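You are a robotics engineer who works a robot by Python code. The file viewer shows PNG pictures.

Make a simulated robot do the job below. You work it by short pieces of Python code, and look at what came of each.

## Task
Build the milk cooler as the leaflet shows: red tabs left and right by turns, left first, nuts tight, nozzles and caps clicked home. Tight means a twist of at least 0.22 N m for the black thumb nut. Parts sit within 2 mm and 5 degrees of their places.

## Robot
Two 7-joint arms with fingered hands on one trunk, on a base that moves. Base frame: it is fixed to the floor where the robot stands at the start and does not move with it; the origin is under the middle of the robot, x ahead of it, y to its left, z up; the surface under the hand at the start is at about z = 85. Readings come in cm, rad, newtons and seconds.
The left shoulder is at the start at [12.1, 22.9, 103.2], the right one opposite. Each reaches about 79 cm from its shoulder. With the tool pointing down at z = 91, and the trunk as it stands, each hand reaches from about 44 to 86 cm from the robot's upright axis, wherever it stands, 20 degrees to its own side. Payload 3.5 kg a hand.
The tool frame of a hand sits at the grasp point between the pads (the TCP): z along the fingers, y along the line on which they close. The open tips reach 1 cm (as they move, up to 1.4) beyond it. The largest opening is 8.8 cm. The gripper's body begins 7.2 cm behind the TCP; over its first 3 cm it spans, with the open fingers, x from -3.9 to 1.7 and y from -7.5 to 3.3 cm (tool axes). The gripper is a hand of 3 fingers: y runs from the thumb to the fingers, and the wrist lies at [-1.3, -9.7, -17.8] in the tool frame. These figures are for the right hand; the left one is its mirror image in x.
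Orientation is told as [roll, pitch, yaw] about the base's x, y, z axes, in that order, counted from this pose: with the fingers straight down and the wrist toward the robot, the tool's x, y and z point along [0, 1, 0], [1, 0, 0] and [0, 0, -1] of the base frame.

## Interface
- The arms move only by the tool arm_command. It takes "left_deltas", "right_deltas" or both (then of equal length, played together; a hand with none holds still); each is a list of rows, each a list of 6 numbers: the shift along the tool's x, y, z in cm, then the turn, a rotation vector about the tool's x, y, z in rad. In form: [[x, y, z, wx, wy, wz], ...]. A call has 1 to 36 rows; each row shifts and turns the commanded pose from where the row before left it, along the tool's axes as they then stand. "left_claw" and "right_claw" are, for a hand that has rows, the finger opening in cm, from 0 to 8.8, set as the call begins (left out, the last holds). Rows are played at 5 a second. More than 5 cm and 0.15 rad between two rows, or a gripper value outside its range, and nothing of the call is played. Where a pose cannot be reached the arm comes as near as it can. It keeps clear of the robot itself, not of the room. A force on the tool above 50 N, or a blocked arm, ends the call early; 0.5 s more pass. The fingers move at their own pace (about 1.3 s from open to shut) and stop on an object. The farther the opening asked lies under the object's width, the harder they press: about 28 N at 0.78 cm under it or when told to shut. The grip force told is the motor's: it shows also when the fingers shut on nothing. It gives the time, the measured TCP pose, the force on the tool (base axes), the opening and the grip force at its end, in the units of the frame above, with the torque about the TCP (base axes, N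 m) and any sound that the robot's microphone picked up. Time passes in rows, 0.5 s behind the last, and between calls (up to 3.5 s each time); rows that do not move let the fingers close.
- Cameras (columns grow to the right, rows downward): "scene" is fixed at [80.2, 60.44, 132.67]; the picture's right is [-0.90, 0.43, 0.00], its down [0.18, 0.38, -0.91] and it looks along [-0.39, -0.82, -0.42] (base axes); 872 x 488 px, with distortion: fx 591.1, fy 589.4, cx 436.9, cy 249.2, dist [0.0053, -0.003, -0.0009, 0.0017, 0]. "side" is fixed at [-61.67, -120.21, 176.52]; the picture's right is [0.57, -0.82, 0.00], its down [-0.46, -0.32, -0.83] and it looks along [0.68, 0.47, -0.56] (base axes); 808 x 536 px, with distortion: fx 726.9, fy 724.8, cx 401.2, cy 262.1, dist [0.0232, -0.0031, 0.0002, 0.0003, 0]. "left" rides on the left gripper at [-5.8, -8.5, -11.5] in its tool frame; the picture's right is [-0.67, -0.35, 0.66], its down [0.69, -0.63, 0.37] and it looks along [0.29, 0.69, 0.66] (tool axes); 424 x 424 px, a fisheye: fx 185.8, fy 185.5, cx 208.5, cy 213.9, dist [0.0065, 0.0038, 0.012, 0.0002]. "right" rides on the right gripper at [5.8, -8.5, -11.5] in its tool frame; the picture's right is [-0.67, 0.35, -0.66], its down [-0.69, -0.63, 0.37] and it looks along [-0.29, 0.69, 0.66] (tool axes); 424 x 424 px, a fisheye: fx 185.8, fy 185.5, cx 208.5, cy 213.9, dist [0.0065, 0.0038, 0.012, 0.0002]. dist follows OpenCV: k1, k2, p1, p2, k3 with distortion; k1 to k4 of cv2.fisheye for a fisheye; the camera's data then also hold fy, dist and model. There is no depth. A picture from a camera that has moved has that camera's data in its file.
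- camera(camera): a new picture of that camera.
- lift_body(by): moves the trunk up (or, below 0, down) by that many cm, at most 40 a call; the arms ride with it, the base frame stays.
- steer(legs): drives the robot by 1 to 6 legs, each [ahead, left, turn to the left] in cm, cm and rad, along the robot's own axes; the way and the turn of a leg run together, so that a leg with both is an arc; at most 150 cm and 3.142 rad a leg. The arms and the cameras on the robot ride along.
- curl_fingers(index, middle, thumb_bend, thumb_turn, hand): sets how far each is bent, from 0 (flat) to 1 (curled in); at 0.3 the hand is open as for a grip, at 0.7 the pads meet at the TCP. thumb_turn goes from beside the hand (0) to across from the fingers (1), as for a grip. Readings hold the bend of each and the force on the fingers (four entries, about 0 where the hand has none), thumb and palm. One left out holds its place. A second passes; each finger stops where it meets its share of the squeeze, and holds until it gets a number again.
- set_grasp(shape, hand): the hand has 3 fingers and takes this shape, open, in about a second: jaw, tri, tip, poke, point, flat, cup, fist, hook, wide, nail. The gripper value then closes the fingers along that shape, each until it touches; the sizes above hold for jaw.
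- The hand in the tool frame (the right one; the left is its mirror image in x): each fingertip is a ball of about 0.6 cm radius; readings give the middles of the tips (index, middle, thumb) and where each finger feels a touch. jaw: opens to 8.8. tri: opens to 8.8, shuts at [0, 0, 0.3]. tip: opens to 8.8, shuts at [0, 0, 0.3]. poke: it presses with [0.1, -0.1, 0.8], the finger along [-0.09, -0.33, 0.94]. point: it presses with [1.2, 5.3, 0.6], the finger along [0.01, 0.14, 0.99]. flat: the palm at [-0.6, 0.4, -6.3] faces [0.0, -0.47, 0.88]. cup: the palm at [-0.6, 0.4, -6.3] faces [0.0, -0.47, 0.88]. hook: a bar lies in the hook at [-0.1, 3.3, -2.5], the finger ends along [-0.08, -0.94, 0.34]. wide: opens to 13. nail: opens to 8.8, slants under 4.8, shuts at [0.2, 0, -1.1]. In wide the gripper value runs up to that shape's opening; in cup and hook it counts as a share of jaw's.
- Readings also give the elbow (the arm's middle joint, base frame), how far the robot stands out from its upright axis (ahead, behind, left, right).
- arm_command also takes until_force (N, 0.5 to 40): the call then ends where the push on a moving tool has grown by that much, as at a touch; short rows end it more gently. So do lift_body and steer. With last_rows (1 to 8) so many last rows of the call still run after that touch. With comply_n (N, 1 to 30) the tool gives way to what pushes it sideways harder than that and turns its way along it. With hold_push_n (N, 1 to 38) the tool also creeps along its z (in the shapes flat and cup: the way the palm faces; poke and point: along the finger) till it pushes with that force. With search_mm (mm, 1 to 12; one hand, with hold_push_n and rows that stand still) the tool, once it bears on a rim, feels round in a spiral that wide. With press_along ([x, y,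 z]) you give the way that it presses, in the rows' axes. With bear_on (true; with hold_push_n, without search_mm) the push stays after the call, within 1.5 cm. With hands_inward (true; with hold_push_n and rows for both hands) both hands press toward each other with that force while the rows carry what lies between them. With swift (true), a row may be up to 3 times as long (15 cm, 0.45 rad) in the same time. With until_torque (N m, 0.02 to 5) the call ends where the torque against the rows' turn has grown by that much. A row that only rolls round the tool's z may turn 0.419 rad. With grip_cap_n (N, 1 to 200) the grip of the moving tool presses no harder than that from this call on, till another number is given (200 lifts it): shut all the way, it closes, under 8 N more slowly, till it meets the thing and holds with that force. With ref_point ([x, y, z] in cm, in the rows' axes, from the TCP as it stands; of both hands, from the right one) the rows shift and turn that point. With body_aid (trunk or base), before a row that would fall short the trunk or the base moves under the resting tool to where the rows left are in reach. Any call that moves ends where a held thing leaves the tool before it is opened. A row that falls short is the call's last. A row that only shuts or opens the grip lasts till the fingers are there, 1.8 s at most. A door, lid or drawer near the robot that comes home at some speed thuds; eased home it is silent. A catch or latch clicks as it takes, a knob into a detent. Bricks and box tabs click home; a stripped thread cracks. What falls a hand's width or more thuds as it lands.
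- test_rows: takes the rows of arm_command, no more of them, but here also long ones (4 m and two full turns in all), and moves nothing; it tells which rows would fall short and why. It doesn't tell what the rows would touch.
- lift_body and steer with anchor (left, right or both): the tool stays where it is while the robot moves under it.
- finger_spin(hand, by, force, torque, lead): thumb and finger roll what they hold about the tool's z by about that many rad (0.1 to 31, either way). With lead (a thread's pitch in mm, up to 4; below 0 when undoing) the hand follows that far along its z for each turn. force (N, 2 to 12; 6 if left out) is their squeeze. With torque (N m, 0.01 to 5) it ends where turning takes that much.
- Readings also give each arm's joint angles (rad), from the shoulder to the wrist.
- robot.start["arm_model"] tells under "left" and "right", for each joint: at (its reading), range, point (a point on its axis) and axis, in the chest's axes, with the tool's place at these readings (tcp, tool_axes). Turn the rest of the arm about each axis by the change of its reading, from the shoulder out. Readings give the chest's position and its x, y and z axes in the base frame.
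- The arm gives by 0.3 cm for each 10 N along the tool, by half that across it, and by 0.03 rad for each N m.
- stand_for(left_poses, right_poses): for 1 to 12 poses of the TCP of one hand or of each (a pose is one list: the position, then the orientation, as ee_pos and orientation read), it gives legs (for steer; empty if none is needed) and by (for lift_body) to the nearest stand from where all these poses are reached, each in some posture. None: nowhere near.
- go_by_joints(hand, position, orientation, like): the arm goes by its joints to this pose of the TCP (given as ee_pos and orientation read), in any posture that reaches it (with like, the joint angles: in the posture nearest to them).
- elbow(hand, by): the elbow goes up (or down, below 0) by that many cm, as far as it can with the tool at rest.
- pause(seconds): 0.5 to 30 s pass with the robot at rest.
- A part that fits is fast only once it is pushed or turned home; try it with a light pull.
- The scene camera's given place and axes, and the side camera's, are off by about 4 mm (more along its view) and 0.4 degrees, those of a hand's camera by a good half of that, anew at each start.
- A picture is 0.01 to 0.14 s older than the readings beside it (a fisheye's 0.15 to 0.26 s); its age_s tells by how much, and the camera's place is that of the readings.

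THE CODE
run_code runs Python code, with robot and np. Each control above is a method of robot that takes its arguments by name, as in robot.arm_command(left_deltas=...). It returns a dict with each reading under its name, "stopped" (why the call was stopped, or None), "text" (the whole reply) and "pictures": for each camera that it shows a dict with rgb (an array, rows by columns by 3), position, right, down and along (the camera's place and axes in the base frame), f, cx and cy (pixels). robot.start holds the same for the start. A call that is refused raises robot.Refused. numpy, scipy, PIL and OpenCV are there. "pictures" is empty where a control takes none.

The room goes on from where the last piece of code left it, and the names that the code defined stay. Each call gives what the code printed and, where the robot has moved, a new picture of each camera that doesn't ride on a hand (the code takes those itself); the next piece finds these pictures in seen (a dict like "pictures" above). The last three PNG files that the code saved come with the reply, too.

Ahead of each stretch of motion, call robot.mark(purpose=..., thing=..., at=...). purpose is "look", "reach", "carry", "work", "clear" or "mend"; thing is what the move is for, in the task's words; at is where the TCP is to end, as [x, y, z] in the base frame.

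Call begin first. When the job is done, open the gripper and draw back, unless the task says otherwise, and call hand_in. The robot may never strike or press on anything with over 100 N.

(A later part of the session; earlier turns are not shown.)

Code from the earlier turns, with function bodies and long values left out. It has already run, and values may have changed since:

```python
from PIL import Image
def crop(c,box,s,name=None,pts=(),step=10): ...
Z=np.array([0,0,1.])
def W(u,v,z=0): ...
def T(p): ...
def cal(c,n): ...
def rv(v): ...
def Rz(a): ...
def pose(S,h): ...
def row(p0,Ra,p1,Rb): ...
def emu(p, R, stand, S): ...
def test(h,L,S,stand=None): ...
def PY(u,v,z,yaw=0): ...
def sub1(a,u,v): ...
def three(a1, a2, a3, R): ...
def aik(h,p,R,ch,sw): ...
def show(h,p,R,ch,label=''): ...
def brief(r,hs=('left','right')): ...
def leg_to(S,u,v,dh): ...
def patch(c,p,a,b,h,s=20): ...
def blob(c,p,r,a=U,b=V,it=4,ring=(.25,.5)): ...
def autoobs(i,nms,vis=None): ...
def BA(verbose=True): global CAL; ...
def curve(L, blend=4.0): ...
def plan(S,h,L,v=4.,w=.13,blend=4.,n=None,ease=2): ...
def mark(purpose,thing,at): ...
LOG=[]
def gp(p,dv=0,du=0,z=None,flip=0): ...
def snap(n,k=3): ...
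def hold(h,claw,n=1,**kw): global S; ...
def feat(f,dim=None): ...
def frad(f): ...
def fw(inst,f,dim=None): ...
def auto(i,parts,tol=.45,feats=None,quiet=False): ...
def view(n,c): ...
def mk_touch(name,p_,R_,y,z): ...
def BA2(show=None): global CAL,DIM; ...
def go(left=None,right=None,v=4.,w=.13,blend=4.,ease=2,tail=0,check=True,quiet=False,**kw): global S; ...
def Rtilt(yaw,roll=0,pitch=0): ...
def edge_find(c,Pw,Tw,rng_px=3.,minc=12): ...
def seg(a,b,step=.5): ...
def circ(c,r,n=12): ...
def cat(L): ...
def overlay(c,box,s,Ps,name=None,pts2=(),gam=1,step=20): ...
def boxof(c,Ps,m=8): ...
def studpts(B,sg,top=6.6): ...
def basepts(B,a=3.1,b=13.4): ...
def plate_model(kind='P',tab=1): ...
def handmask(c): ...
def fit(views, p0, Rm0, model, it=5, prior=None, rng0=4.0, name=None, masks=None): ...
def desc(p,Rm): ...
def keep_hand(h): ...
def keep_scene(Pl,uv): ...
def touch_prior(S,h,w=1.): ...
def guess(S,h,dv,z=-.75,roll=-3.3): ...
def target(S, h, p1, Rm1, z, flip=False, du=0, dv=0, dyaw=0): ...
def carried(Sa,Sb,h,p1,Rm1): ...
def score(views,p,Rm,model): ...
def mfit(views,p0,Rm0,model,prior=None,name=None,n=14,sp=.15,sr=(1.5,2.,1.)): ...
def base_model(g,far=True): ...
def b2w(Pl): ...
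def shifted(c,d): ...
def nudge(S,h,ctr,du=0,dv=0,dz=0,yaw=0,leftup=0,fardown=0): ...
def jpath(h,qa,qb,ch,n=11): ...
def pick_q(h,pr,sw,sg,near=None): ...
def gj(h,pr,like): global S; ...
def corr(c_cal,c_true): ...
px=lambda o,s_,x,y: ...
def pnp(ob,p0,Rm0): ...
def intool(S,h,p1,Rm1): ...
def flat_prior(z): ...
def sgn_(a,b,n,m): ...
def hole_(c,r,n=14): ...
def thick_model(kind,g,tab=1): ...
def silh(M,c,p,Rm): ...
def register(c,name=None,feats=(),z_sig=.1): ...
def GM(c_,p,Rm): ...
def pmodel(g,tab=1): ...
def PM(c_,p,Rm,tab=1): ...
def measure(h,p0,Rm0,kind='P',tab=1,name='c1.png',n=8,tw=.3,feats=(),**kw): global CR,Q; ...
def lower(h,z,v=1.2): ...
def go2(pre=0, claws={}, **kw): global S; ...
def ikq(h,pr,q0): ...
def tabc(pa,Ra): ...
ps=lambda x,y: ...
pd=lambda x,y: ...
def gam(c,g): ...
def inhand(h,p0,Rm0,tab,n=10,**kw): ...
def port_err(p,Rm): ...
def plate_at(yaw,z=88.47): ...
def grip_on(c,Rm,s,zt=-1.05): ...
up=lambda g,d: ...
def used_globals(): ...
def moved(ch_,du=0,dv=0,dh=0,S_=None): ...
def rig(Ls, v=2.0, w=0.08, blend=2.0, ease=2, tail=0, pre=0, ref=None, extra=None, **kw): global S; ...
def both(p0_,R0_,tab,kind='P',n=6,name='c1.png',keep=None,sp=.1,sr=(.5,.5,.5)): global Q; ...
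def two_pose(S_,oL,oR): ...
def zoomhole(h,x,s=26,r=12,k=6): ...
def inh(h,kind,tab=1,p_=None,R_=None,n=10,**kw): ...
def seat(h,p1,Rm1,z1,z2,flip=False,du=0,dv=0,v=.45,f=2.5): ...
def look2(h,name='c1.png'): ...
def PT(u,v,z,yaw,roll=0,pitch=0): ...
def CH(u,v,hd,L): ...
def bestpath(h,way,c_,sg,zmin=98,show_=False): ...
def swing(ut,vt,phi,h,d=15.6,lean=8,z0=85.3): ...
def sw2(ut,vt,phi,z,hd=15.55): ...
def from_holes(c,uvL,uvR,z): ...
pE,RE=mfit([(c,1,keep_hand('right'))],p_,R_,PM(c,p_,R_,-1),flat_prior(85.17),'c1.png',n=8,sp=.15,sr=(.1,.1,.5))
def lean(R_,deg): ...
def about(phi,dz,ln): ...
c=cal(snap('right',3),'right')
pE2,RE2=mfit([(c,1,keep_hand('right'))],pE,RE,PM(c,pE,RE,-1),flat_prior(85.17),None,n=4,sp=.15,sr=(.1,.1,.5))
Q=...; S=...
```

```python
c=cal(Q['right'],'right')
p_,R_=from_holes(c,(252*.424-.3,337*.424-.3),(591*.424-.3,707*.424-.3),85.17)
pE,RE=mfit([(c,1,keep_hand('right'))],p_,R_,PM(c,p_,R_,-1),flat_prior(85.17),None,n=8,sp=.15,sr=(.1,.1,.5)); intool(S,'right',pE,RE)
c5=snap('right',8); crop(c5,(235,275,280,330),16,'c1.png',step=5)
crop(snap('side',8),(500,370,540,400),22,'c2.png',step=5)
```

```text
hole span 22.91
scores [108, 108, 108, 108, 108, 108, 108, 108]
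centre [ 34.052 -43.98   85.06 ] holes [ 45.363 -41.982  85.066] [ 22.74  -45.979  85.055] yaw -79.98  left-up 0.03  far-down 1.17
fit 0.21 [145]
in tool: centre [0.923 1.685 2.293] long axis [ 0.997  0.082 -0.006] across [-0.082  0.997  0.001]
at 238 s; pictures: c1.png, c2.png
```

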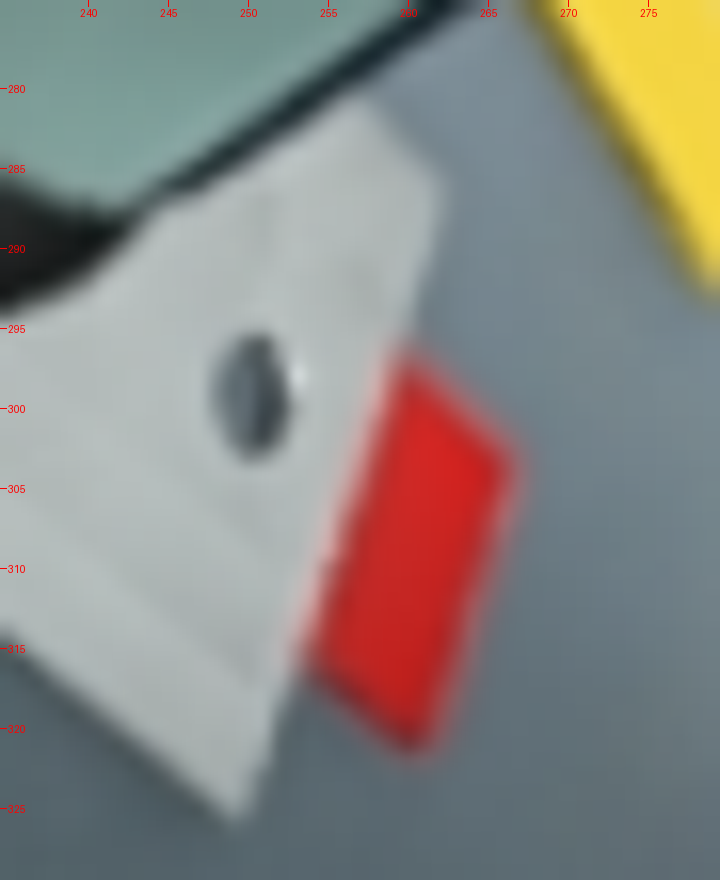

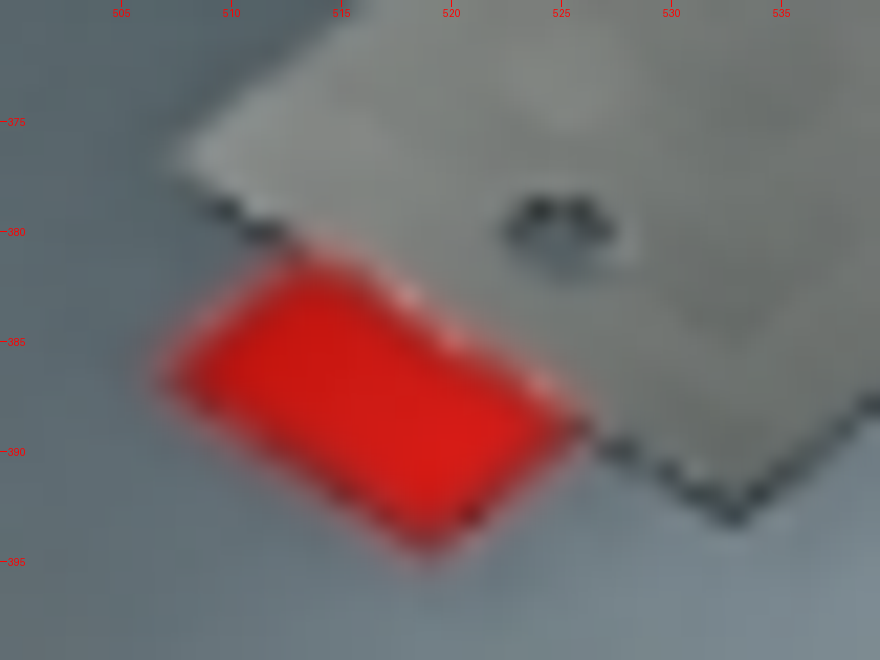

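```python
aE=RE[:,1].copy(); aE[2]=0
Rg=Rtilt(-80.0,.8,5); tgt=pE+.55*aE; tgt[2]=0
mark('mend','fourth plate (tab right)',tgt+85*Z)
go(right=[(tgt+86.8*Z,Rg),(tgt+85.5*Z,Rg)],v=.7,w=.035,blend=.5,ease=1,tail=2,right_claw=5.6)
def chk(h,p_,R_,tab,z=85.17,kind='P',name=None):
    c=cal(snap(h,3),h); a,b=mfit([(c,1,keep_hand(h))],p_,R_,PM(c,p_,R_,tab) if kind=='P' else GM(c,p_,R_),flat_prior(z) if z else None,name,n=5,sp=.15,sr=(.1,.1,.5)); intool(S,h,a,b)
    p,R=pose(S,h); return a,b,R.T@(a-p)
pE2,RE2,o_=chk('right',pE,RE,-1)
```

```text
rows 7
t 239.8 stopped None
right T [ 34.49 -43.74  85.55] rp [0.084 0.008] yaw -79.91 F [0.1, 0.5, -0.1] M [-0.02, 0.01, 0.0] gap 5.56 gf 0.0 ff [0.0, 0.0, 0.0, 0.1, 0.0, 0.0]
    q [1.688, 1.206, -1.564, 1.222, 1.773, -1.859, 2.639] elb [  4. -47. 110.] tips [[0.05, 3.38, -0.63], [-0.82, -0.31, -4.09], [-0.01, -3.49, -0.71]]
{'left_mean force': [-0.41, 0.18, 0.46], 'right_mean force': [-0.11, 0.15, 0.05], "right joints allow a turn about the tool's z of": [0.698, -1.571]}
scores [112, 112, 112, 112, 112]
centre [ 33.909 -43.814  85.141] holes [ 45.212 -41.768  85.107] [ 22.605 -45.86   85.175] yaw -79.74  left-up -0.17  far-down 0.78
fit 0.2 [157]
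in tool: centre [-0.616 -0.023  0.359] long axis [ 0.996 -0.003  0.087] across [0.002 1.    0.006]
at 240 s; pictures: scene, side
```

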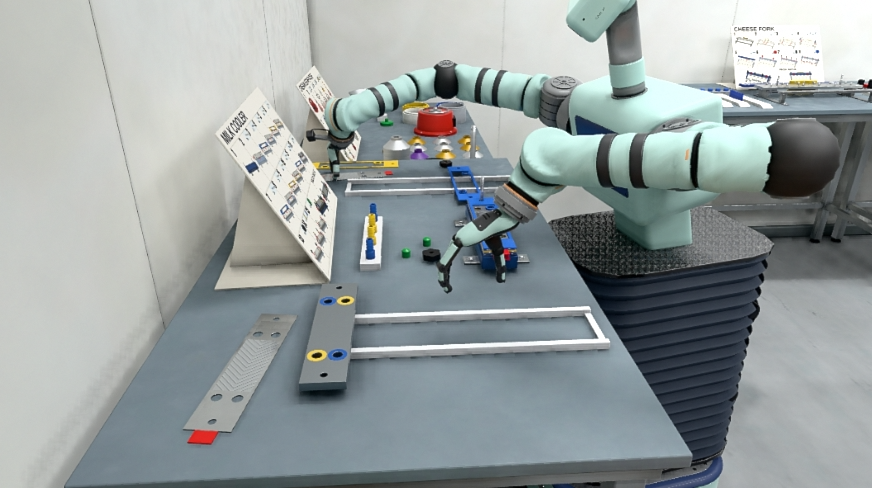

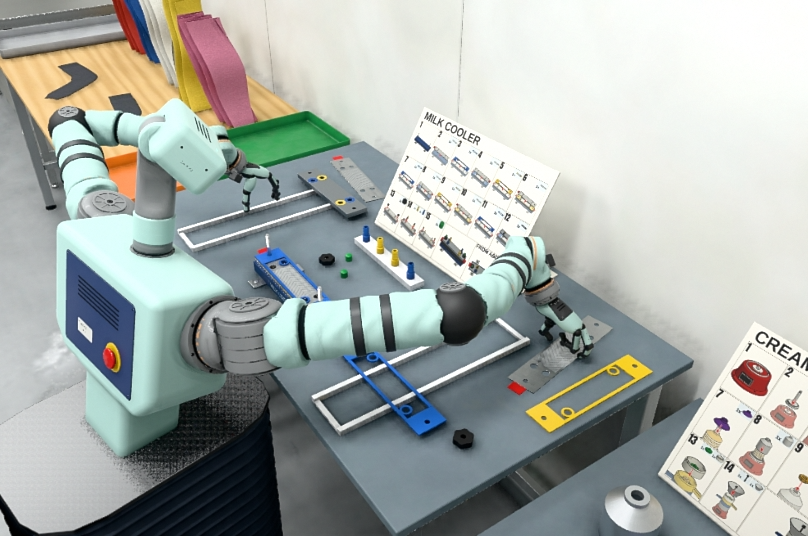

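```python
import inspect
brief(S)
```

```text
t 239.8 stopped None
left T [ 6.87 29.37 92.02] rp [ 0.004 -0.005] yaw 11.07 F [0.5, 0.5, -0.9] M [0.01, 0.01, 0.0] gap 7.14 gf 0.0 ff [0.1, 0.0, 0.1, 0.0, 0.0, 0.0]
    q [1.634, 1.765, -1.328, 2.239, -2.251, 1.192, -2.423] elb [-28.  43. 114.] tips [[-0.6, 4.04, 0.29], [0.95, 4.14, 0.42], [0.03, -4.17, 0.31]]
right T [ 34.49 -43.74  85.55] rp [0.084 0.008] yaw -79.91 F [0.1, 0.5, -0.1] M [-0.02, 0.01, 0.0] gap 5.56 gf 0.0 ff [0.0, 0.0, 0.0, 0.1, 0.0, 0.0]
    q [1.688, 1.206, -1.564, 1.222, 1.773, -1.859, 2.639] elb [  4. -47. 110.] tips [[0.05, 3.38, -0.63], [-0.82, -0.31, -4.09], [-0.01, -3.49, -0.71]]
{'left_mean force': [-0.41, 0.18, 0.46], 'right_mean force': [-0.11, 0.15, 0.05], "right joints allow a turn about the tool's z of": [0.698, -1.571]}
at 240 s; pictures: none, as the robot has not moved
```

```python
c=snap('scene'); Image.fromarray(c['rgb']).resize((1744,976),Image.BICUBIC).save('a.png')
r=snap('right'); Image.fromarray(r['rgb']).resize((1060,1060),Image.BICUBIC).save('b.png')
s=snap('side'); Image.fromarray(s['rgb']).resize((1616,1072),Image.BICUBIC).save('c.png')
```

```text
at 240 s; pictures: a.png, b.png, c.png
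```

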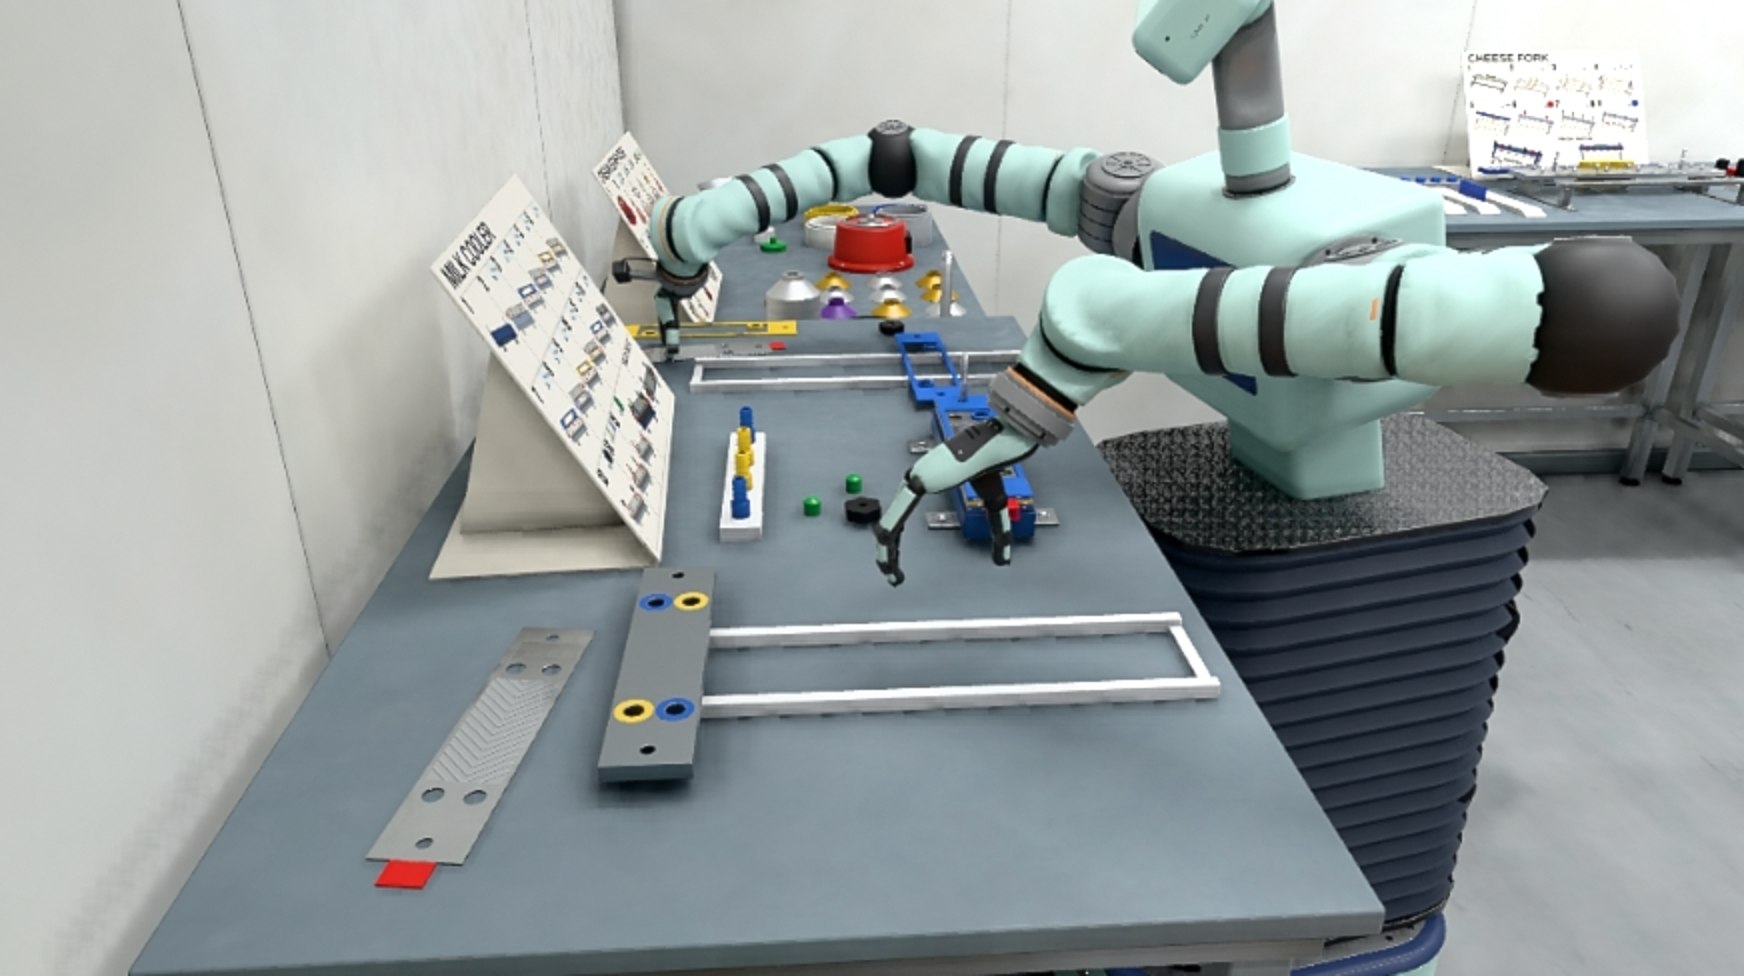

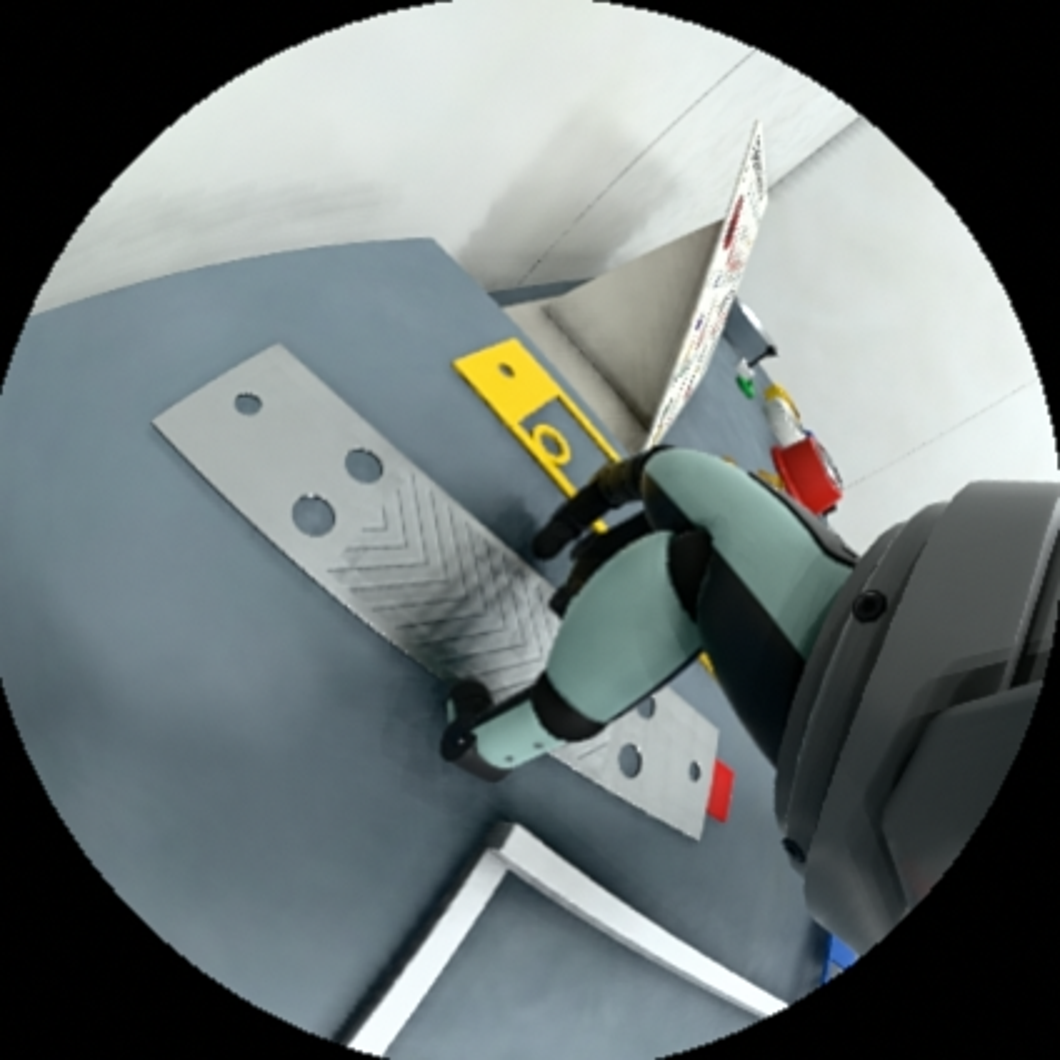

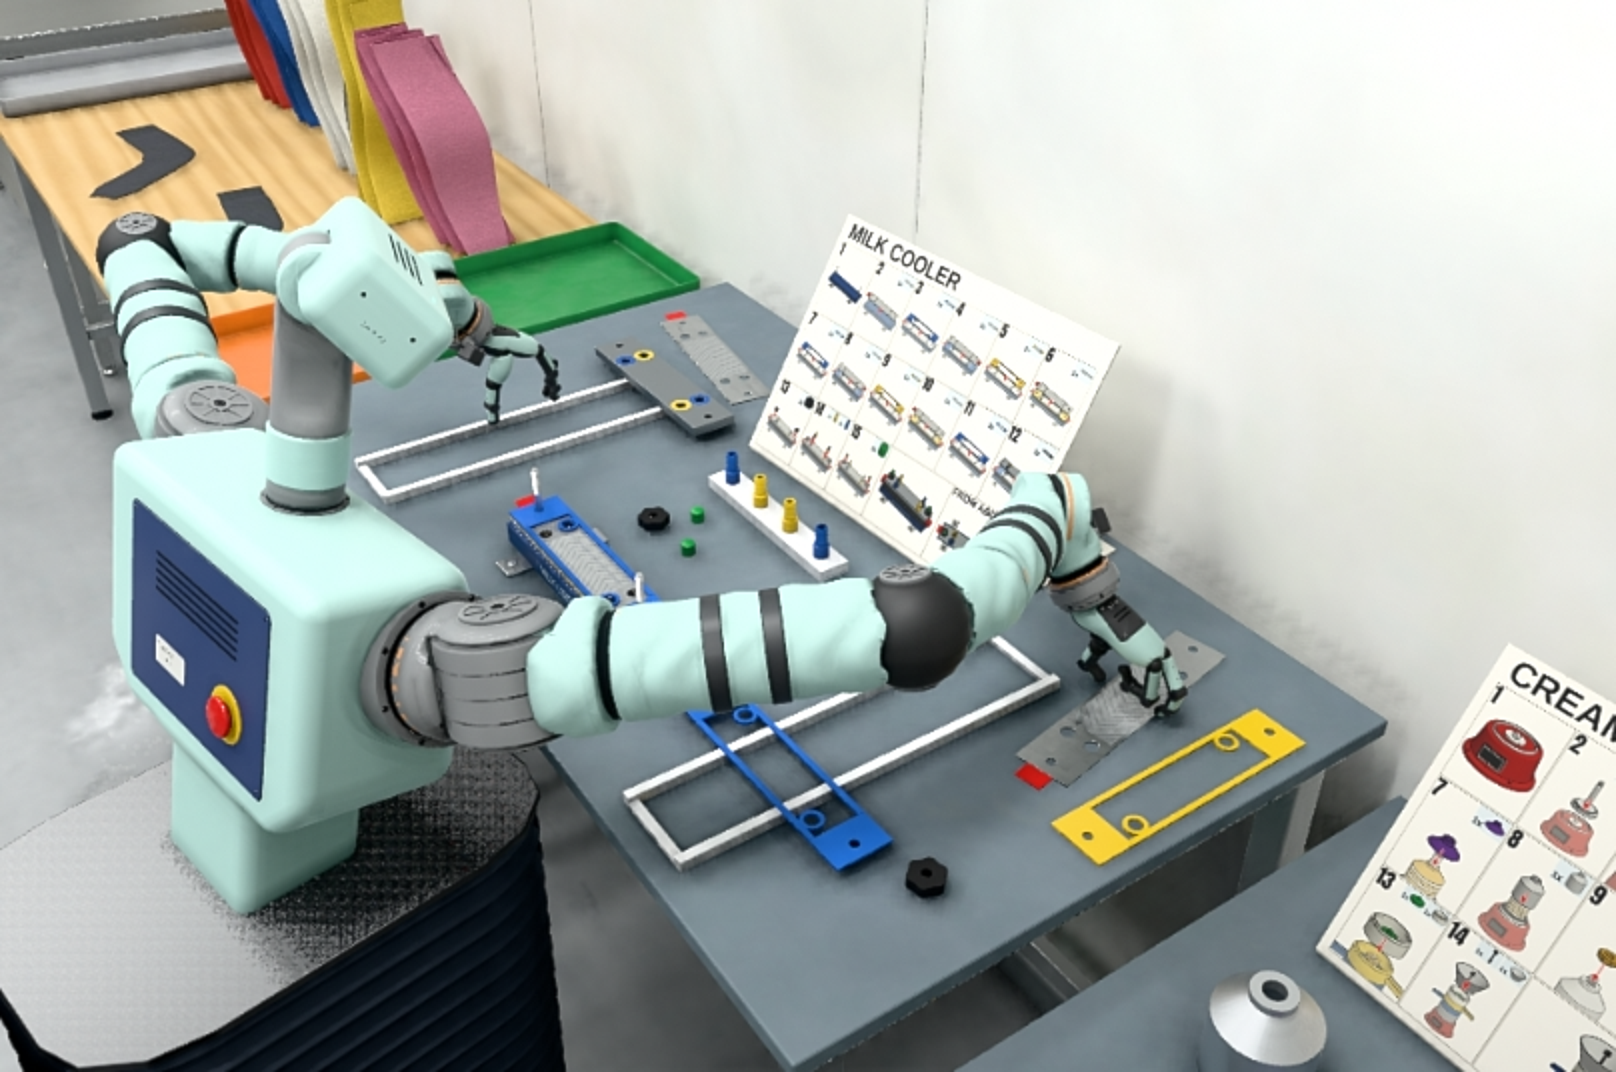

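```python
for r_ in LOG[-18:]:
    print(r_['time_s'],T(r_['right_ee_pos']).round(2),r_['right_orientation'],'F',r_['right_force'],'gap',r_['right_finger_gap'],'gf',r_['right_gripper_force'],r_['right_finger forces'],r_['right_fingertips'],r_['right_bend'],{k:v for k,v in r_.items() if 'touch' in k and 'right' in k})
```

```text
213.1 [  3.   -22.11 104.01] [0.003, 0.001, -0.369] F [-0.7, 0.1, -0.7] gap 3.38 gf 0.1 [0.1, 0.0, 0.0, 0.0, 0.1, 0.1] [[0.49, 2.31, 0.26], [-0.9, 2.35, 0.36], [0.05, -2.34, 0.2]] [0.55, 0.55, 0.54, 1.0] {}
214.7 [  2.88 -22.05  96.24] [0.003, -0.003, -0.369] F [0.0, -0.4, 0.1] gap 3.38 gf 0.0 [0.1, 0.1, 0.0, 0.0, 0.0, 0.0] [[0.49, 2.31, 0.26], [-0.9, 2.35, 0.36], [0.05, -2.34, 0.2]] [0.55, 0.55, 0.54, 1.0] {}
216.8 [ 22.82 -21.43  96.02] [0.005, -0.001, -0.174] F [-0.8, -0.3, 0.7] gap 3.38 gf 0.0 [0.1, 0.0, 0.1, 0.0, 0.0, 0.1] [[0.49, 2.31, 0.26], [-0.9, 2.35, 0.36], [0.05, -2.34, 0.2]] [0.55, 0.55, 0.54, 1.0] {}
217.8 [ 22.86 -21.43  95.97] [0.005, -0.001, -0.174] F [-0.4, 0.5, 0.1] gap 8.15 gf 0.2 [0.1, 0.0, 0.0, 0.1, 0.1, 0.0] [[0.05, 4.8, 0.2], [-0.8, -0.36, -3.57], [-0.02, -4.9, 0.2]] [0.32, 0.9, 0.33, 0.97] {}
221.7 [ 37.47 -46.5   87.59] [0.141, 0.001, -1.934] F [1.1, -0.1, 0.2] gap 5.43 gf 0.0 [0.0, 0.0, 0.0, 0.0, 0.0, 0.0] [[-0.02, 3.25, -0.75], [-0.79, -0.29, -3.96], [0.03, -3.43, -0.84]] [0.5, 0.93, 0.38, 1.0] {}
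223.9 [ 37.61 -46.38  85.07] [0.138, 0.001, -1.944] F [0.0, -0.5, 0.9] gap 5.42 gf 0.0 [0.6, 0.0, 0.0, 0.0, 0.0, 0.0] [[-0.02, 3.25, -0.75], [-0.79, -0.29, -3.96], [0.08, -3.38, -0.84]] [0.5, 0.93, 0.38, 1.0] {'right_touch': [[-0.14, 3.08, -0.2], None, None]}
224.9 [ 37.56 -46.37  84.98] [0.14, 0.003, -1.944] F [0.5, 0.7, 4.7] gap 5.42 gf 0.1 [0.3, 0.1, 0.1, 0.0, 4.1, 0.0] [[-0.02, 3.25, -0.75], [-0.79, -0.29, -3.96], [0.08, -3.38, -0.84]] [0.5, 0.93, 0.38, 1.0] {'right_touch': [None, None, [-0.16, -3.24, 0.02]]}
225.9 [ 37.6  -46.51  84.99] [0.14, 0.019, -1.945] F [1.4, 0.1, 5.7] gap 5.41 gf 0.1 [4.7, 0.1, 0.0, 0.0, 0.9, 0.0] [[-0.02, 3.25, -0.75], [-0.79, -0.29, -3.96], [-0.02, -3.4, -0.82]] [0.5, 0.93, 0.38, 1.0] {'right_touch': [[-0.12, 3.13, -0.08], None, [-0.42, -3.22, -0.01]]}
227.2 [ 37.54 -46.5   84.73] [0.14, 0.021, -1.943] F [0.8, -1.7, 3.7] gap 5.01 gf 9.8 [11.4, 0.0, 0.0, 0.0, 8.2, 0.1] [[0.0, 3.08, -0.87], [-0.8, -0.25, -4.56], [0.06, -3.22, -0.93]] [0.53, 0.98, 0.38, 1.0] {'right_touch': [[-0.31, 2.9, -0.42], None, [-0.27, -2.87, -0.22]]}
229.1 [ 37.29 -46.63  87.84] [0.14, 0.023, -1.944] F [0.0, -0.1, -2.3] gap 5.01 gf 9.6 [9.3, 0.0, 0.0, 0.0, 9.0, 0.0] [[0.0, 3.08, -0.87], [-0.83, -0.18, -4.92], [0.06, -3.22, -0.93]] [0.53, 1.0, 0.38, 1.0] {'right_touch': [[-0.27, 2.91, -0.36], None, [-0.3, -2.88, -0.23]]}
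230.7 [ 33.93 -42.61  87.9 ] [0.139, 0.019, -1.692] F [0.8, -1.0, 0.4] gap 2.96 gf 9.9 [0.0, 0.1, 0.0, 0.0, 0.0, 0.0] [[0.17, 1.92, -1.2], [-0.78, -0.31, -3.99], [0.13, -2.08, -1.23]] [0.69, 0.94, 0.47, 1.0] {}
232.3 [ 34.82 -43.92  85.8 ] [0.124, 0.016, -1.776] F [-0.1, -0.4, 0.2] gap 5.48 gf 0.1 [0.1, 0.0, 0.0, 0.0, 0.0, 0.0] [[0.03, 3.32, -0.59], [-0.78, -0.31, -3.99], [0.03, -3.32, -0.82]] [0.5, 0.93, 0.38, 1.0] {}
233.5 [ 34.87 -43.68  85.02] [0.124, 0.014, -1.777] F [0.6, -0.1, 6.3] gap 5.42 gf 0.1 [4.0, 0.0, 0.1, 0.1, 2.4, 0.0] [[0.03, 3.32, -0.59], [-0.78, -0.31, -3.99], [0.03, -3.32, -0.82]] [0.5, 0.93, 0.38, 1.0] {'right_touch': [[0.01, 3.24, -0.25], None, [-0.32, -3.19, -0.02]]}
234.4 [ 34.8  -44.09  85.03] [0.124, 0.014, -1.777] F [-0.2, 0.8, 2.1] gap 5.5 gf 0.0 [1.6, 0.1, 0.0, 0.1, 0.0, 0.0] [[0.02, 3.25, -0.61], [-0.78, -0.31, -3.99], [0.03, -3.32, -0.82]] [0.5, 0.93, 0.38, 1.0] {'right_touch': [[0.07, 3.16, 0.12], None, None]}
235.3 [ 34.89 -44.    85.05] [0.125, 0.011, -1.777] F [-0.5, 0.7, 5.2] gap 5.45 gf 0.0 [4.4, 0.1, 0.0, 0.0, 1.0, 0.0] [[0.03, 3.32, -0.67], [-0.78, -0.31, -3.99], [0.03, -3.32, -0.82]] [0.5, 0.93, 0.38, 1.0] {'right_touch': [[0.02, 3.16, -0.09], None, [-0.31, -3.24, 0.04]]}
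236.5 [ 34.75 -44.2   84.88] [0.126, 0.013, -1.777] F [-0.1, -2.0, 5.7] gap 5.34 gf 9.5 [8.3, 0.0, 0.1, 0.0, 7.1, 0.1] [[-0.02, 3.08, -0.78], [-0.84, -0.36, -4.5], [0.08, -3.08, -0.79]] [0.53, 0.97, 0.38, 1.0] {'right_touch': [[-0.21, 2.92, -0.31], None, [-0.11, -2.91, -0.12]]}
237.8 [ 32.75 -42.63  87.39] [-0.004, 0.02, -1.682] F [0.1, 0.0, -0.8] gap 3.15 gf 9.4 [0.1, 0.1, 0.0, 0.0, 0.0, 0.1] [[0.11, 2.06, -1.1], [-0.82, -0.31, -4.09], [0.15, -2.34, -1.16]] [0.68, 0.94, 0.43, 1.0] {}
239.8 [ 34.49 -43.74  85.55] [0.084, 0.008, -1.763] F [0.1, 0.5, -0.1] gap 5.56 gf 0.0 [0.0, 0.0, 0.0, 0.1, 0.0, 0.0] [[0.05, 3.38, -0.63], [-0.82, -0.31, -4.09], [-0.01, -3.49, -0.71]] [0.48, 0.93, 0.38, 1.0] {}
at 240 s; pictures: none, as the robot has not moved
```

```python
p_,R_=pose(S,'right')
mark('reach','plate with tab right',p_-0.45*Z)
S=robot.arm_command(right_deltas=[[0.02,0.05,0.25,0,0,0],[0.02,0.05,0.15,0,0,0],[0.]*6,[0.]*6],hold_push_n=6); LOG.append(S); brief(S,['right'])
```

```text
t 241.1 stopped None
right T [ 34.42 -43.91  85.26] rp [0.084 0.008] yaw -79.97 F [-1.1, -0.6, 6.8] M [0.0, 0.01, -0.07] gap 5.59 gf 0.0 ff [3.6, 0.0, 0.0, 0.1, 2.9, 0.1]
    q [1.677, 1.197, -1.562, 1.21, 1.761, -1.845, 2.634] elb [  4. -47. 109.] tips [[0.05, 3.38, -0.63], [-0.82, -0.31, -4.09], [-0.01, -3.49, -0.71]]
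{'left_mean force': [0.02, 0.14, 0.11], 'right_mean force': [-0.57, -0.09, 7.07], 'right_touch': [[0.32, 3.37, 0.09], None, [-0.36, -3.27, 0.03]], "right joints allow a turn about the tool's z of": [0.698, -1.571]}
at 241 s; pictures: scene, side
```

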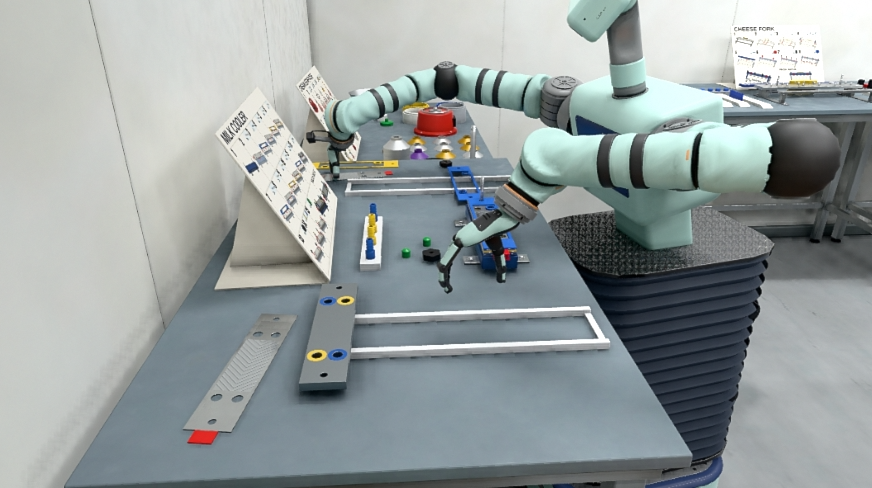

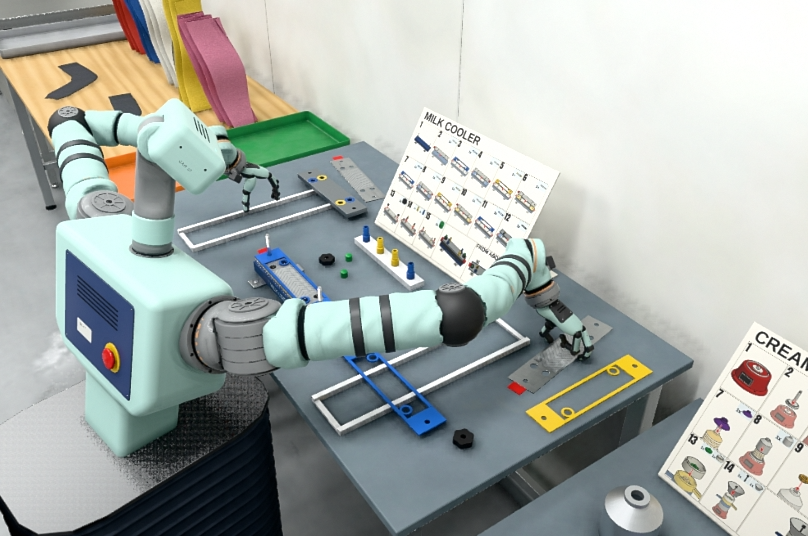

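```python
S=robot.arm_command(right_deltas=[[0,0,0.12,0,0,0],[0,0,0.12,0,0,0],[0.]*6],right_claw=5.05,hold_push_n=6,grip_cap_n=24); LOG.append(S); brief(S,['right'])
```

```text
t 242.2 stopped None
right T [ 34.69 -43.87  85.05] rp [0.084 0.006] yaw -79.86 F [-0.6, 1.4, 6.3] M [-0.06, 0.0, 0.02] gap 5.35 gf 11.9 ff [12.4, 0.0, 0.1, 0.1, 11.6, 0.0]
    q [1.676, 1.197, -1.562, 1.21, 1.758, -1.841, 2.632] elb [  4. -47. 109.] tips [[0.04, 3.01, -0.84], [-0.66, -0.34, -4.71], [-0.04, -3.24, -0.72]]
{'right_touch': [[-0.2, 2.86, -0.26], None, [-0.31, -3.07, -0.11]], "right joints allow a turn about the tool's z of": [0.698, -1.571]}
at 242 s; pictures: scene, side
```

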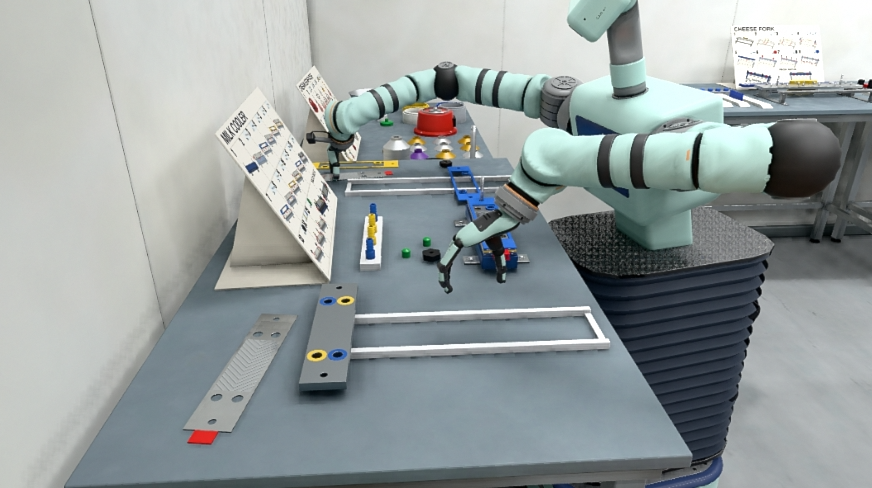

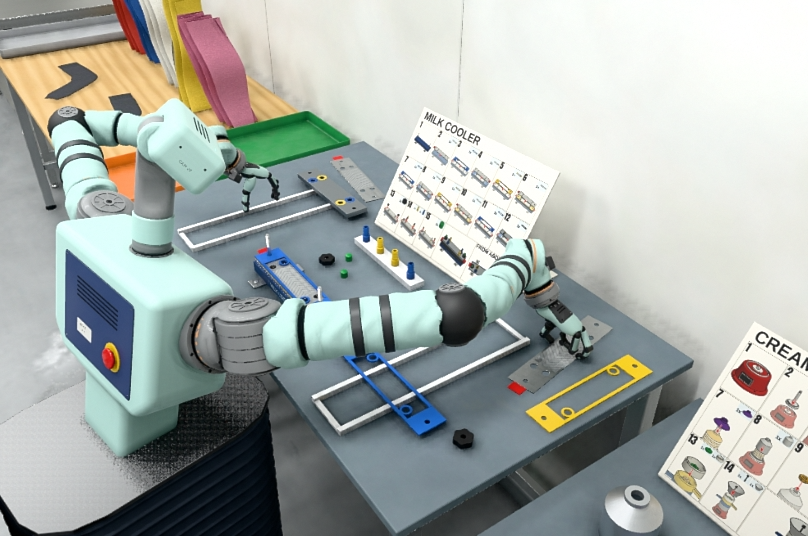

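```python
S=robot.arm_command(right_deltas=[[0,0,0.05,0,0,0],[0.]*6],right_claw=3.0,hold_push_n=6,grip_cap_n=24); LOG.append(S); brief(S,['right']); print(S['right_bend'])
r=snap('right'); crop(r,(130,170,290,330),6,'b.png',step=0)
```

```text
t 243.0 stopped None
right T [ 34.55 -43.94  84.92] rp [0.085 0.008] yaw -79.97 F [-1.9, 1.1, 5.6] M [0.0, 0.0, -0.08] gap 5.35 gf 24.0 ff [19.2, 0.0, 0.0, 0.0, 20.4, 0.0]
    q [1.676, 1.197, -1.562, 1.21, 1.759, -1.841, 2.632] elb [  4. -47. 109.] tips [[0.08, 3.0, -0.77], [-0.68, -0.16, -4.93], [-0.04, -3.24, -0.72]]
{'right_touch': [[-0.22, 2.8, -0.22], None, [-0.29, -2.96, -0.15]], "right joints allow a turn about the tool's z of": [0.698, -1.571]}
[0.54, 1.0, 0.38, 1.0]
at 243 s; pictures: scene, side, b.png
```

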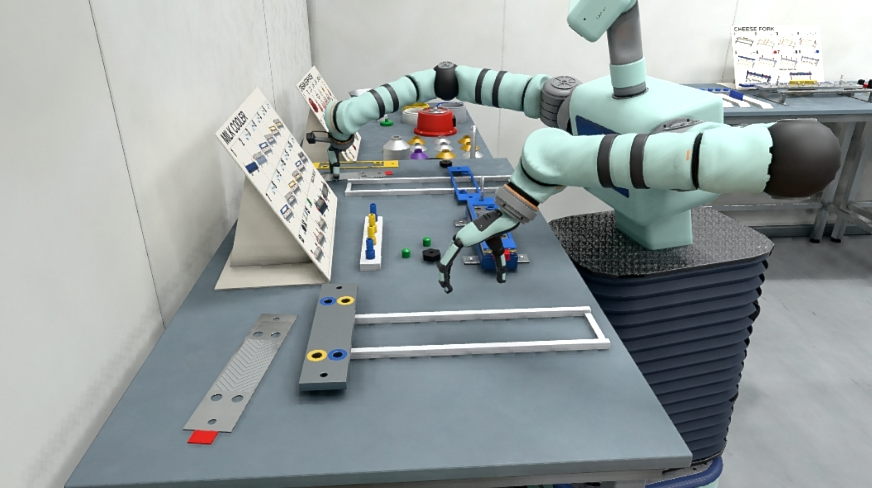

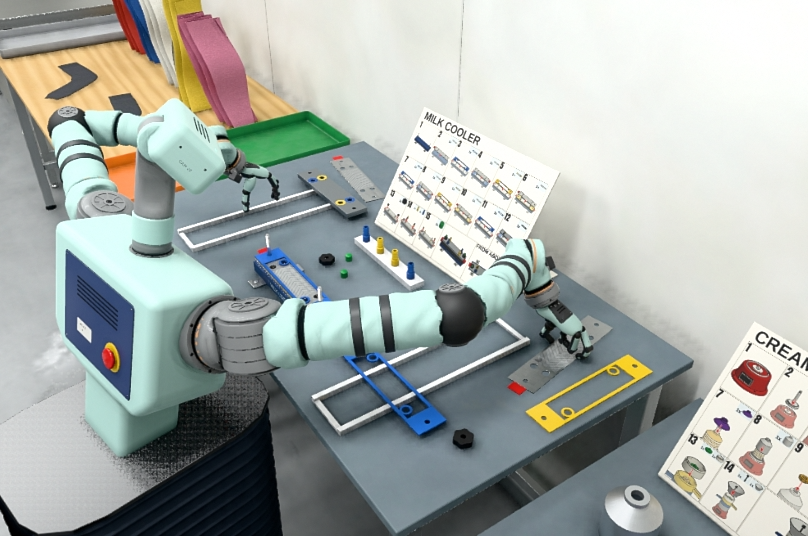

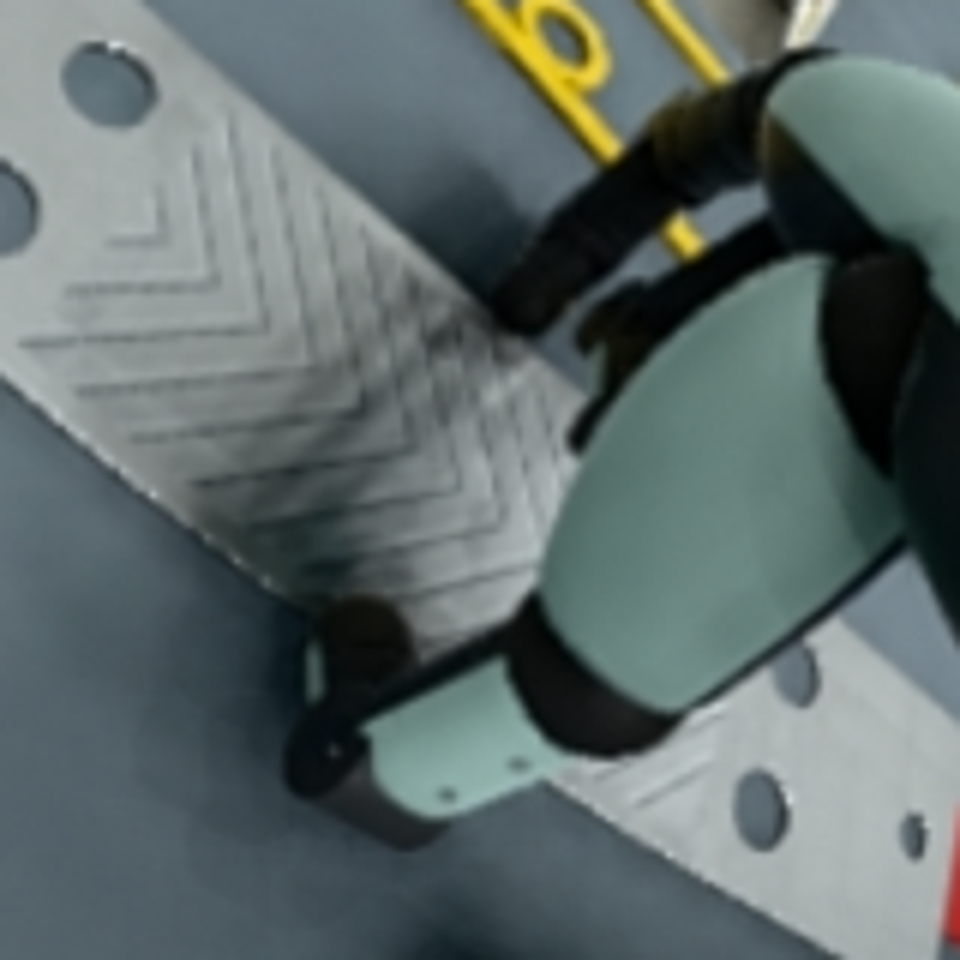

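```python
p_,R_=pose(S,'right')
sw_=lambda ut,vt,ph,h: swing(ut,vt,ph,h,d=15.6,lean=5,z0=85.05)
print(T(sw_(19.2,-46.6,10,0)[0]))
Ls_=[(p_+1.0*Z,R_),sw_(17.5,-46.6,13,2.6),sw_(13,-46.5,30,2.9),sw_(10.5,-46.3,45,2.9),sw_(10,-46.2,55,2.6)]
rows_=plan(S,'right',Ls_,4.,.14,2.,ease=2)
print(np.round(rows_,2))
print(robot.test_rows(right_deltas=rows_)['text'])
```

```text
[ 34.563 -43.891  85.05 ]
[[-0.2  -0.19 -1.13 -0.    0.   -0.  ]
 [-1.45 -1.06 -1.5  -0.    0.   -0.05]
 [-1.89 -1.98 -0.52  0.01  0.   -0.11]
 [-1.85 -2.57 -0.29  0.01  0.   -0.12]
 [-1.45 -2.63 -0.19  0.01 -0.   -0.12]
 [-1.06 -2.64 -0.09  0.01  0.   -0.12]
 [-0.64 -2.51  0.03  0.01 -0.   -0.12]
 [-0.16 -1.49  0.13  0.01 -0.   -0.08]
 [-0.02 -0.74  0.07  0.    0.   -0.04]]
every row is in reach
right fingertips at the last pose, as now bent (base frame): [[33.1, -73.2, 88.1], [30.4, -71.2, 92.2], [29.6, -68.1, 88.1]]
at 243 s; pictures: scene, side
```

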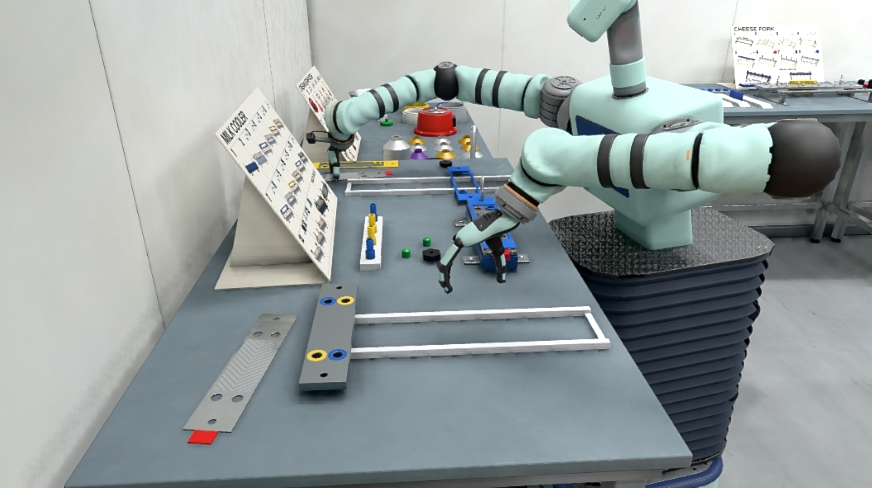

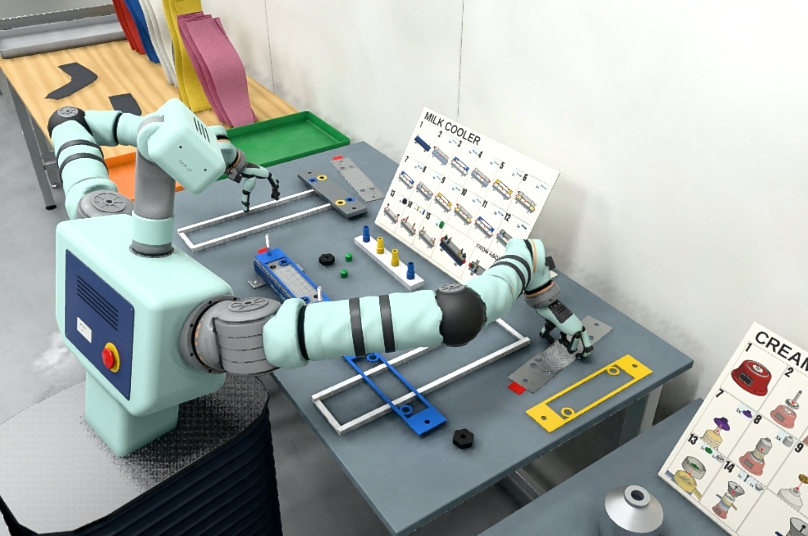

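```python
rows_[0][2]-=0.0
rows_=[[0,0,-0.35,0,0,0]]+rows_
mark('carry','plate with tab right',Ls_[-1][0])
S=robot.arm_command(right_deltas=rows_); LOG.append(S); brief(S,['right']); print(S['right_bend'])
r=snap('right'); Image.fromarray(r['rgb']).resize((1060,1060),Image.BICUBIC).save('b.png')
```

```text
t 245.4 stopped None
right T [ 18.81 -33.77  87.75] rp [0.087 0.   ] yaw -34.76 F [-0.1, -0.3, -2.5] M [0.03, 0.03, 0.03] gap 5.4 gf 23.5 ff [18.1, 0.0, 0.0, 0.0, 18.0, 0.1]
    q [1.672, 1.607, -1.475, 2.258, 1.536, -1.723, 2.494] elb [ -4. -55. 113.] tips [[0.19, 2.99, -0.72], [-0.68, -0.16, -4.93], [0.03, -3.04, -0.77]]
{'right_touch': [[-0.24, 2.92, -0.11], None, [-0.28, -2.88, 0.02]], "right joints allow a turn about the tool's z of": [0.349, -1.047]}
[0.53, 1.0, 0.38, 1.0]
at 245 s; pictures: scene, side, b.png
```

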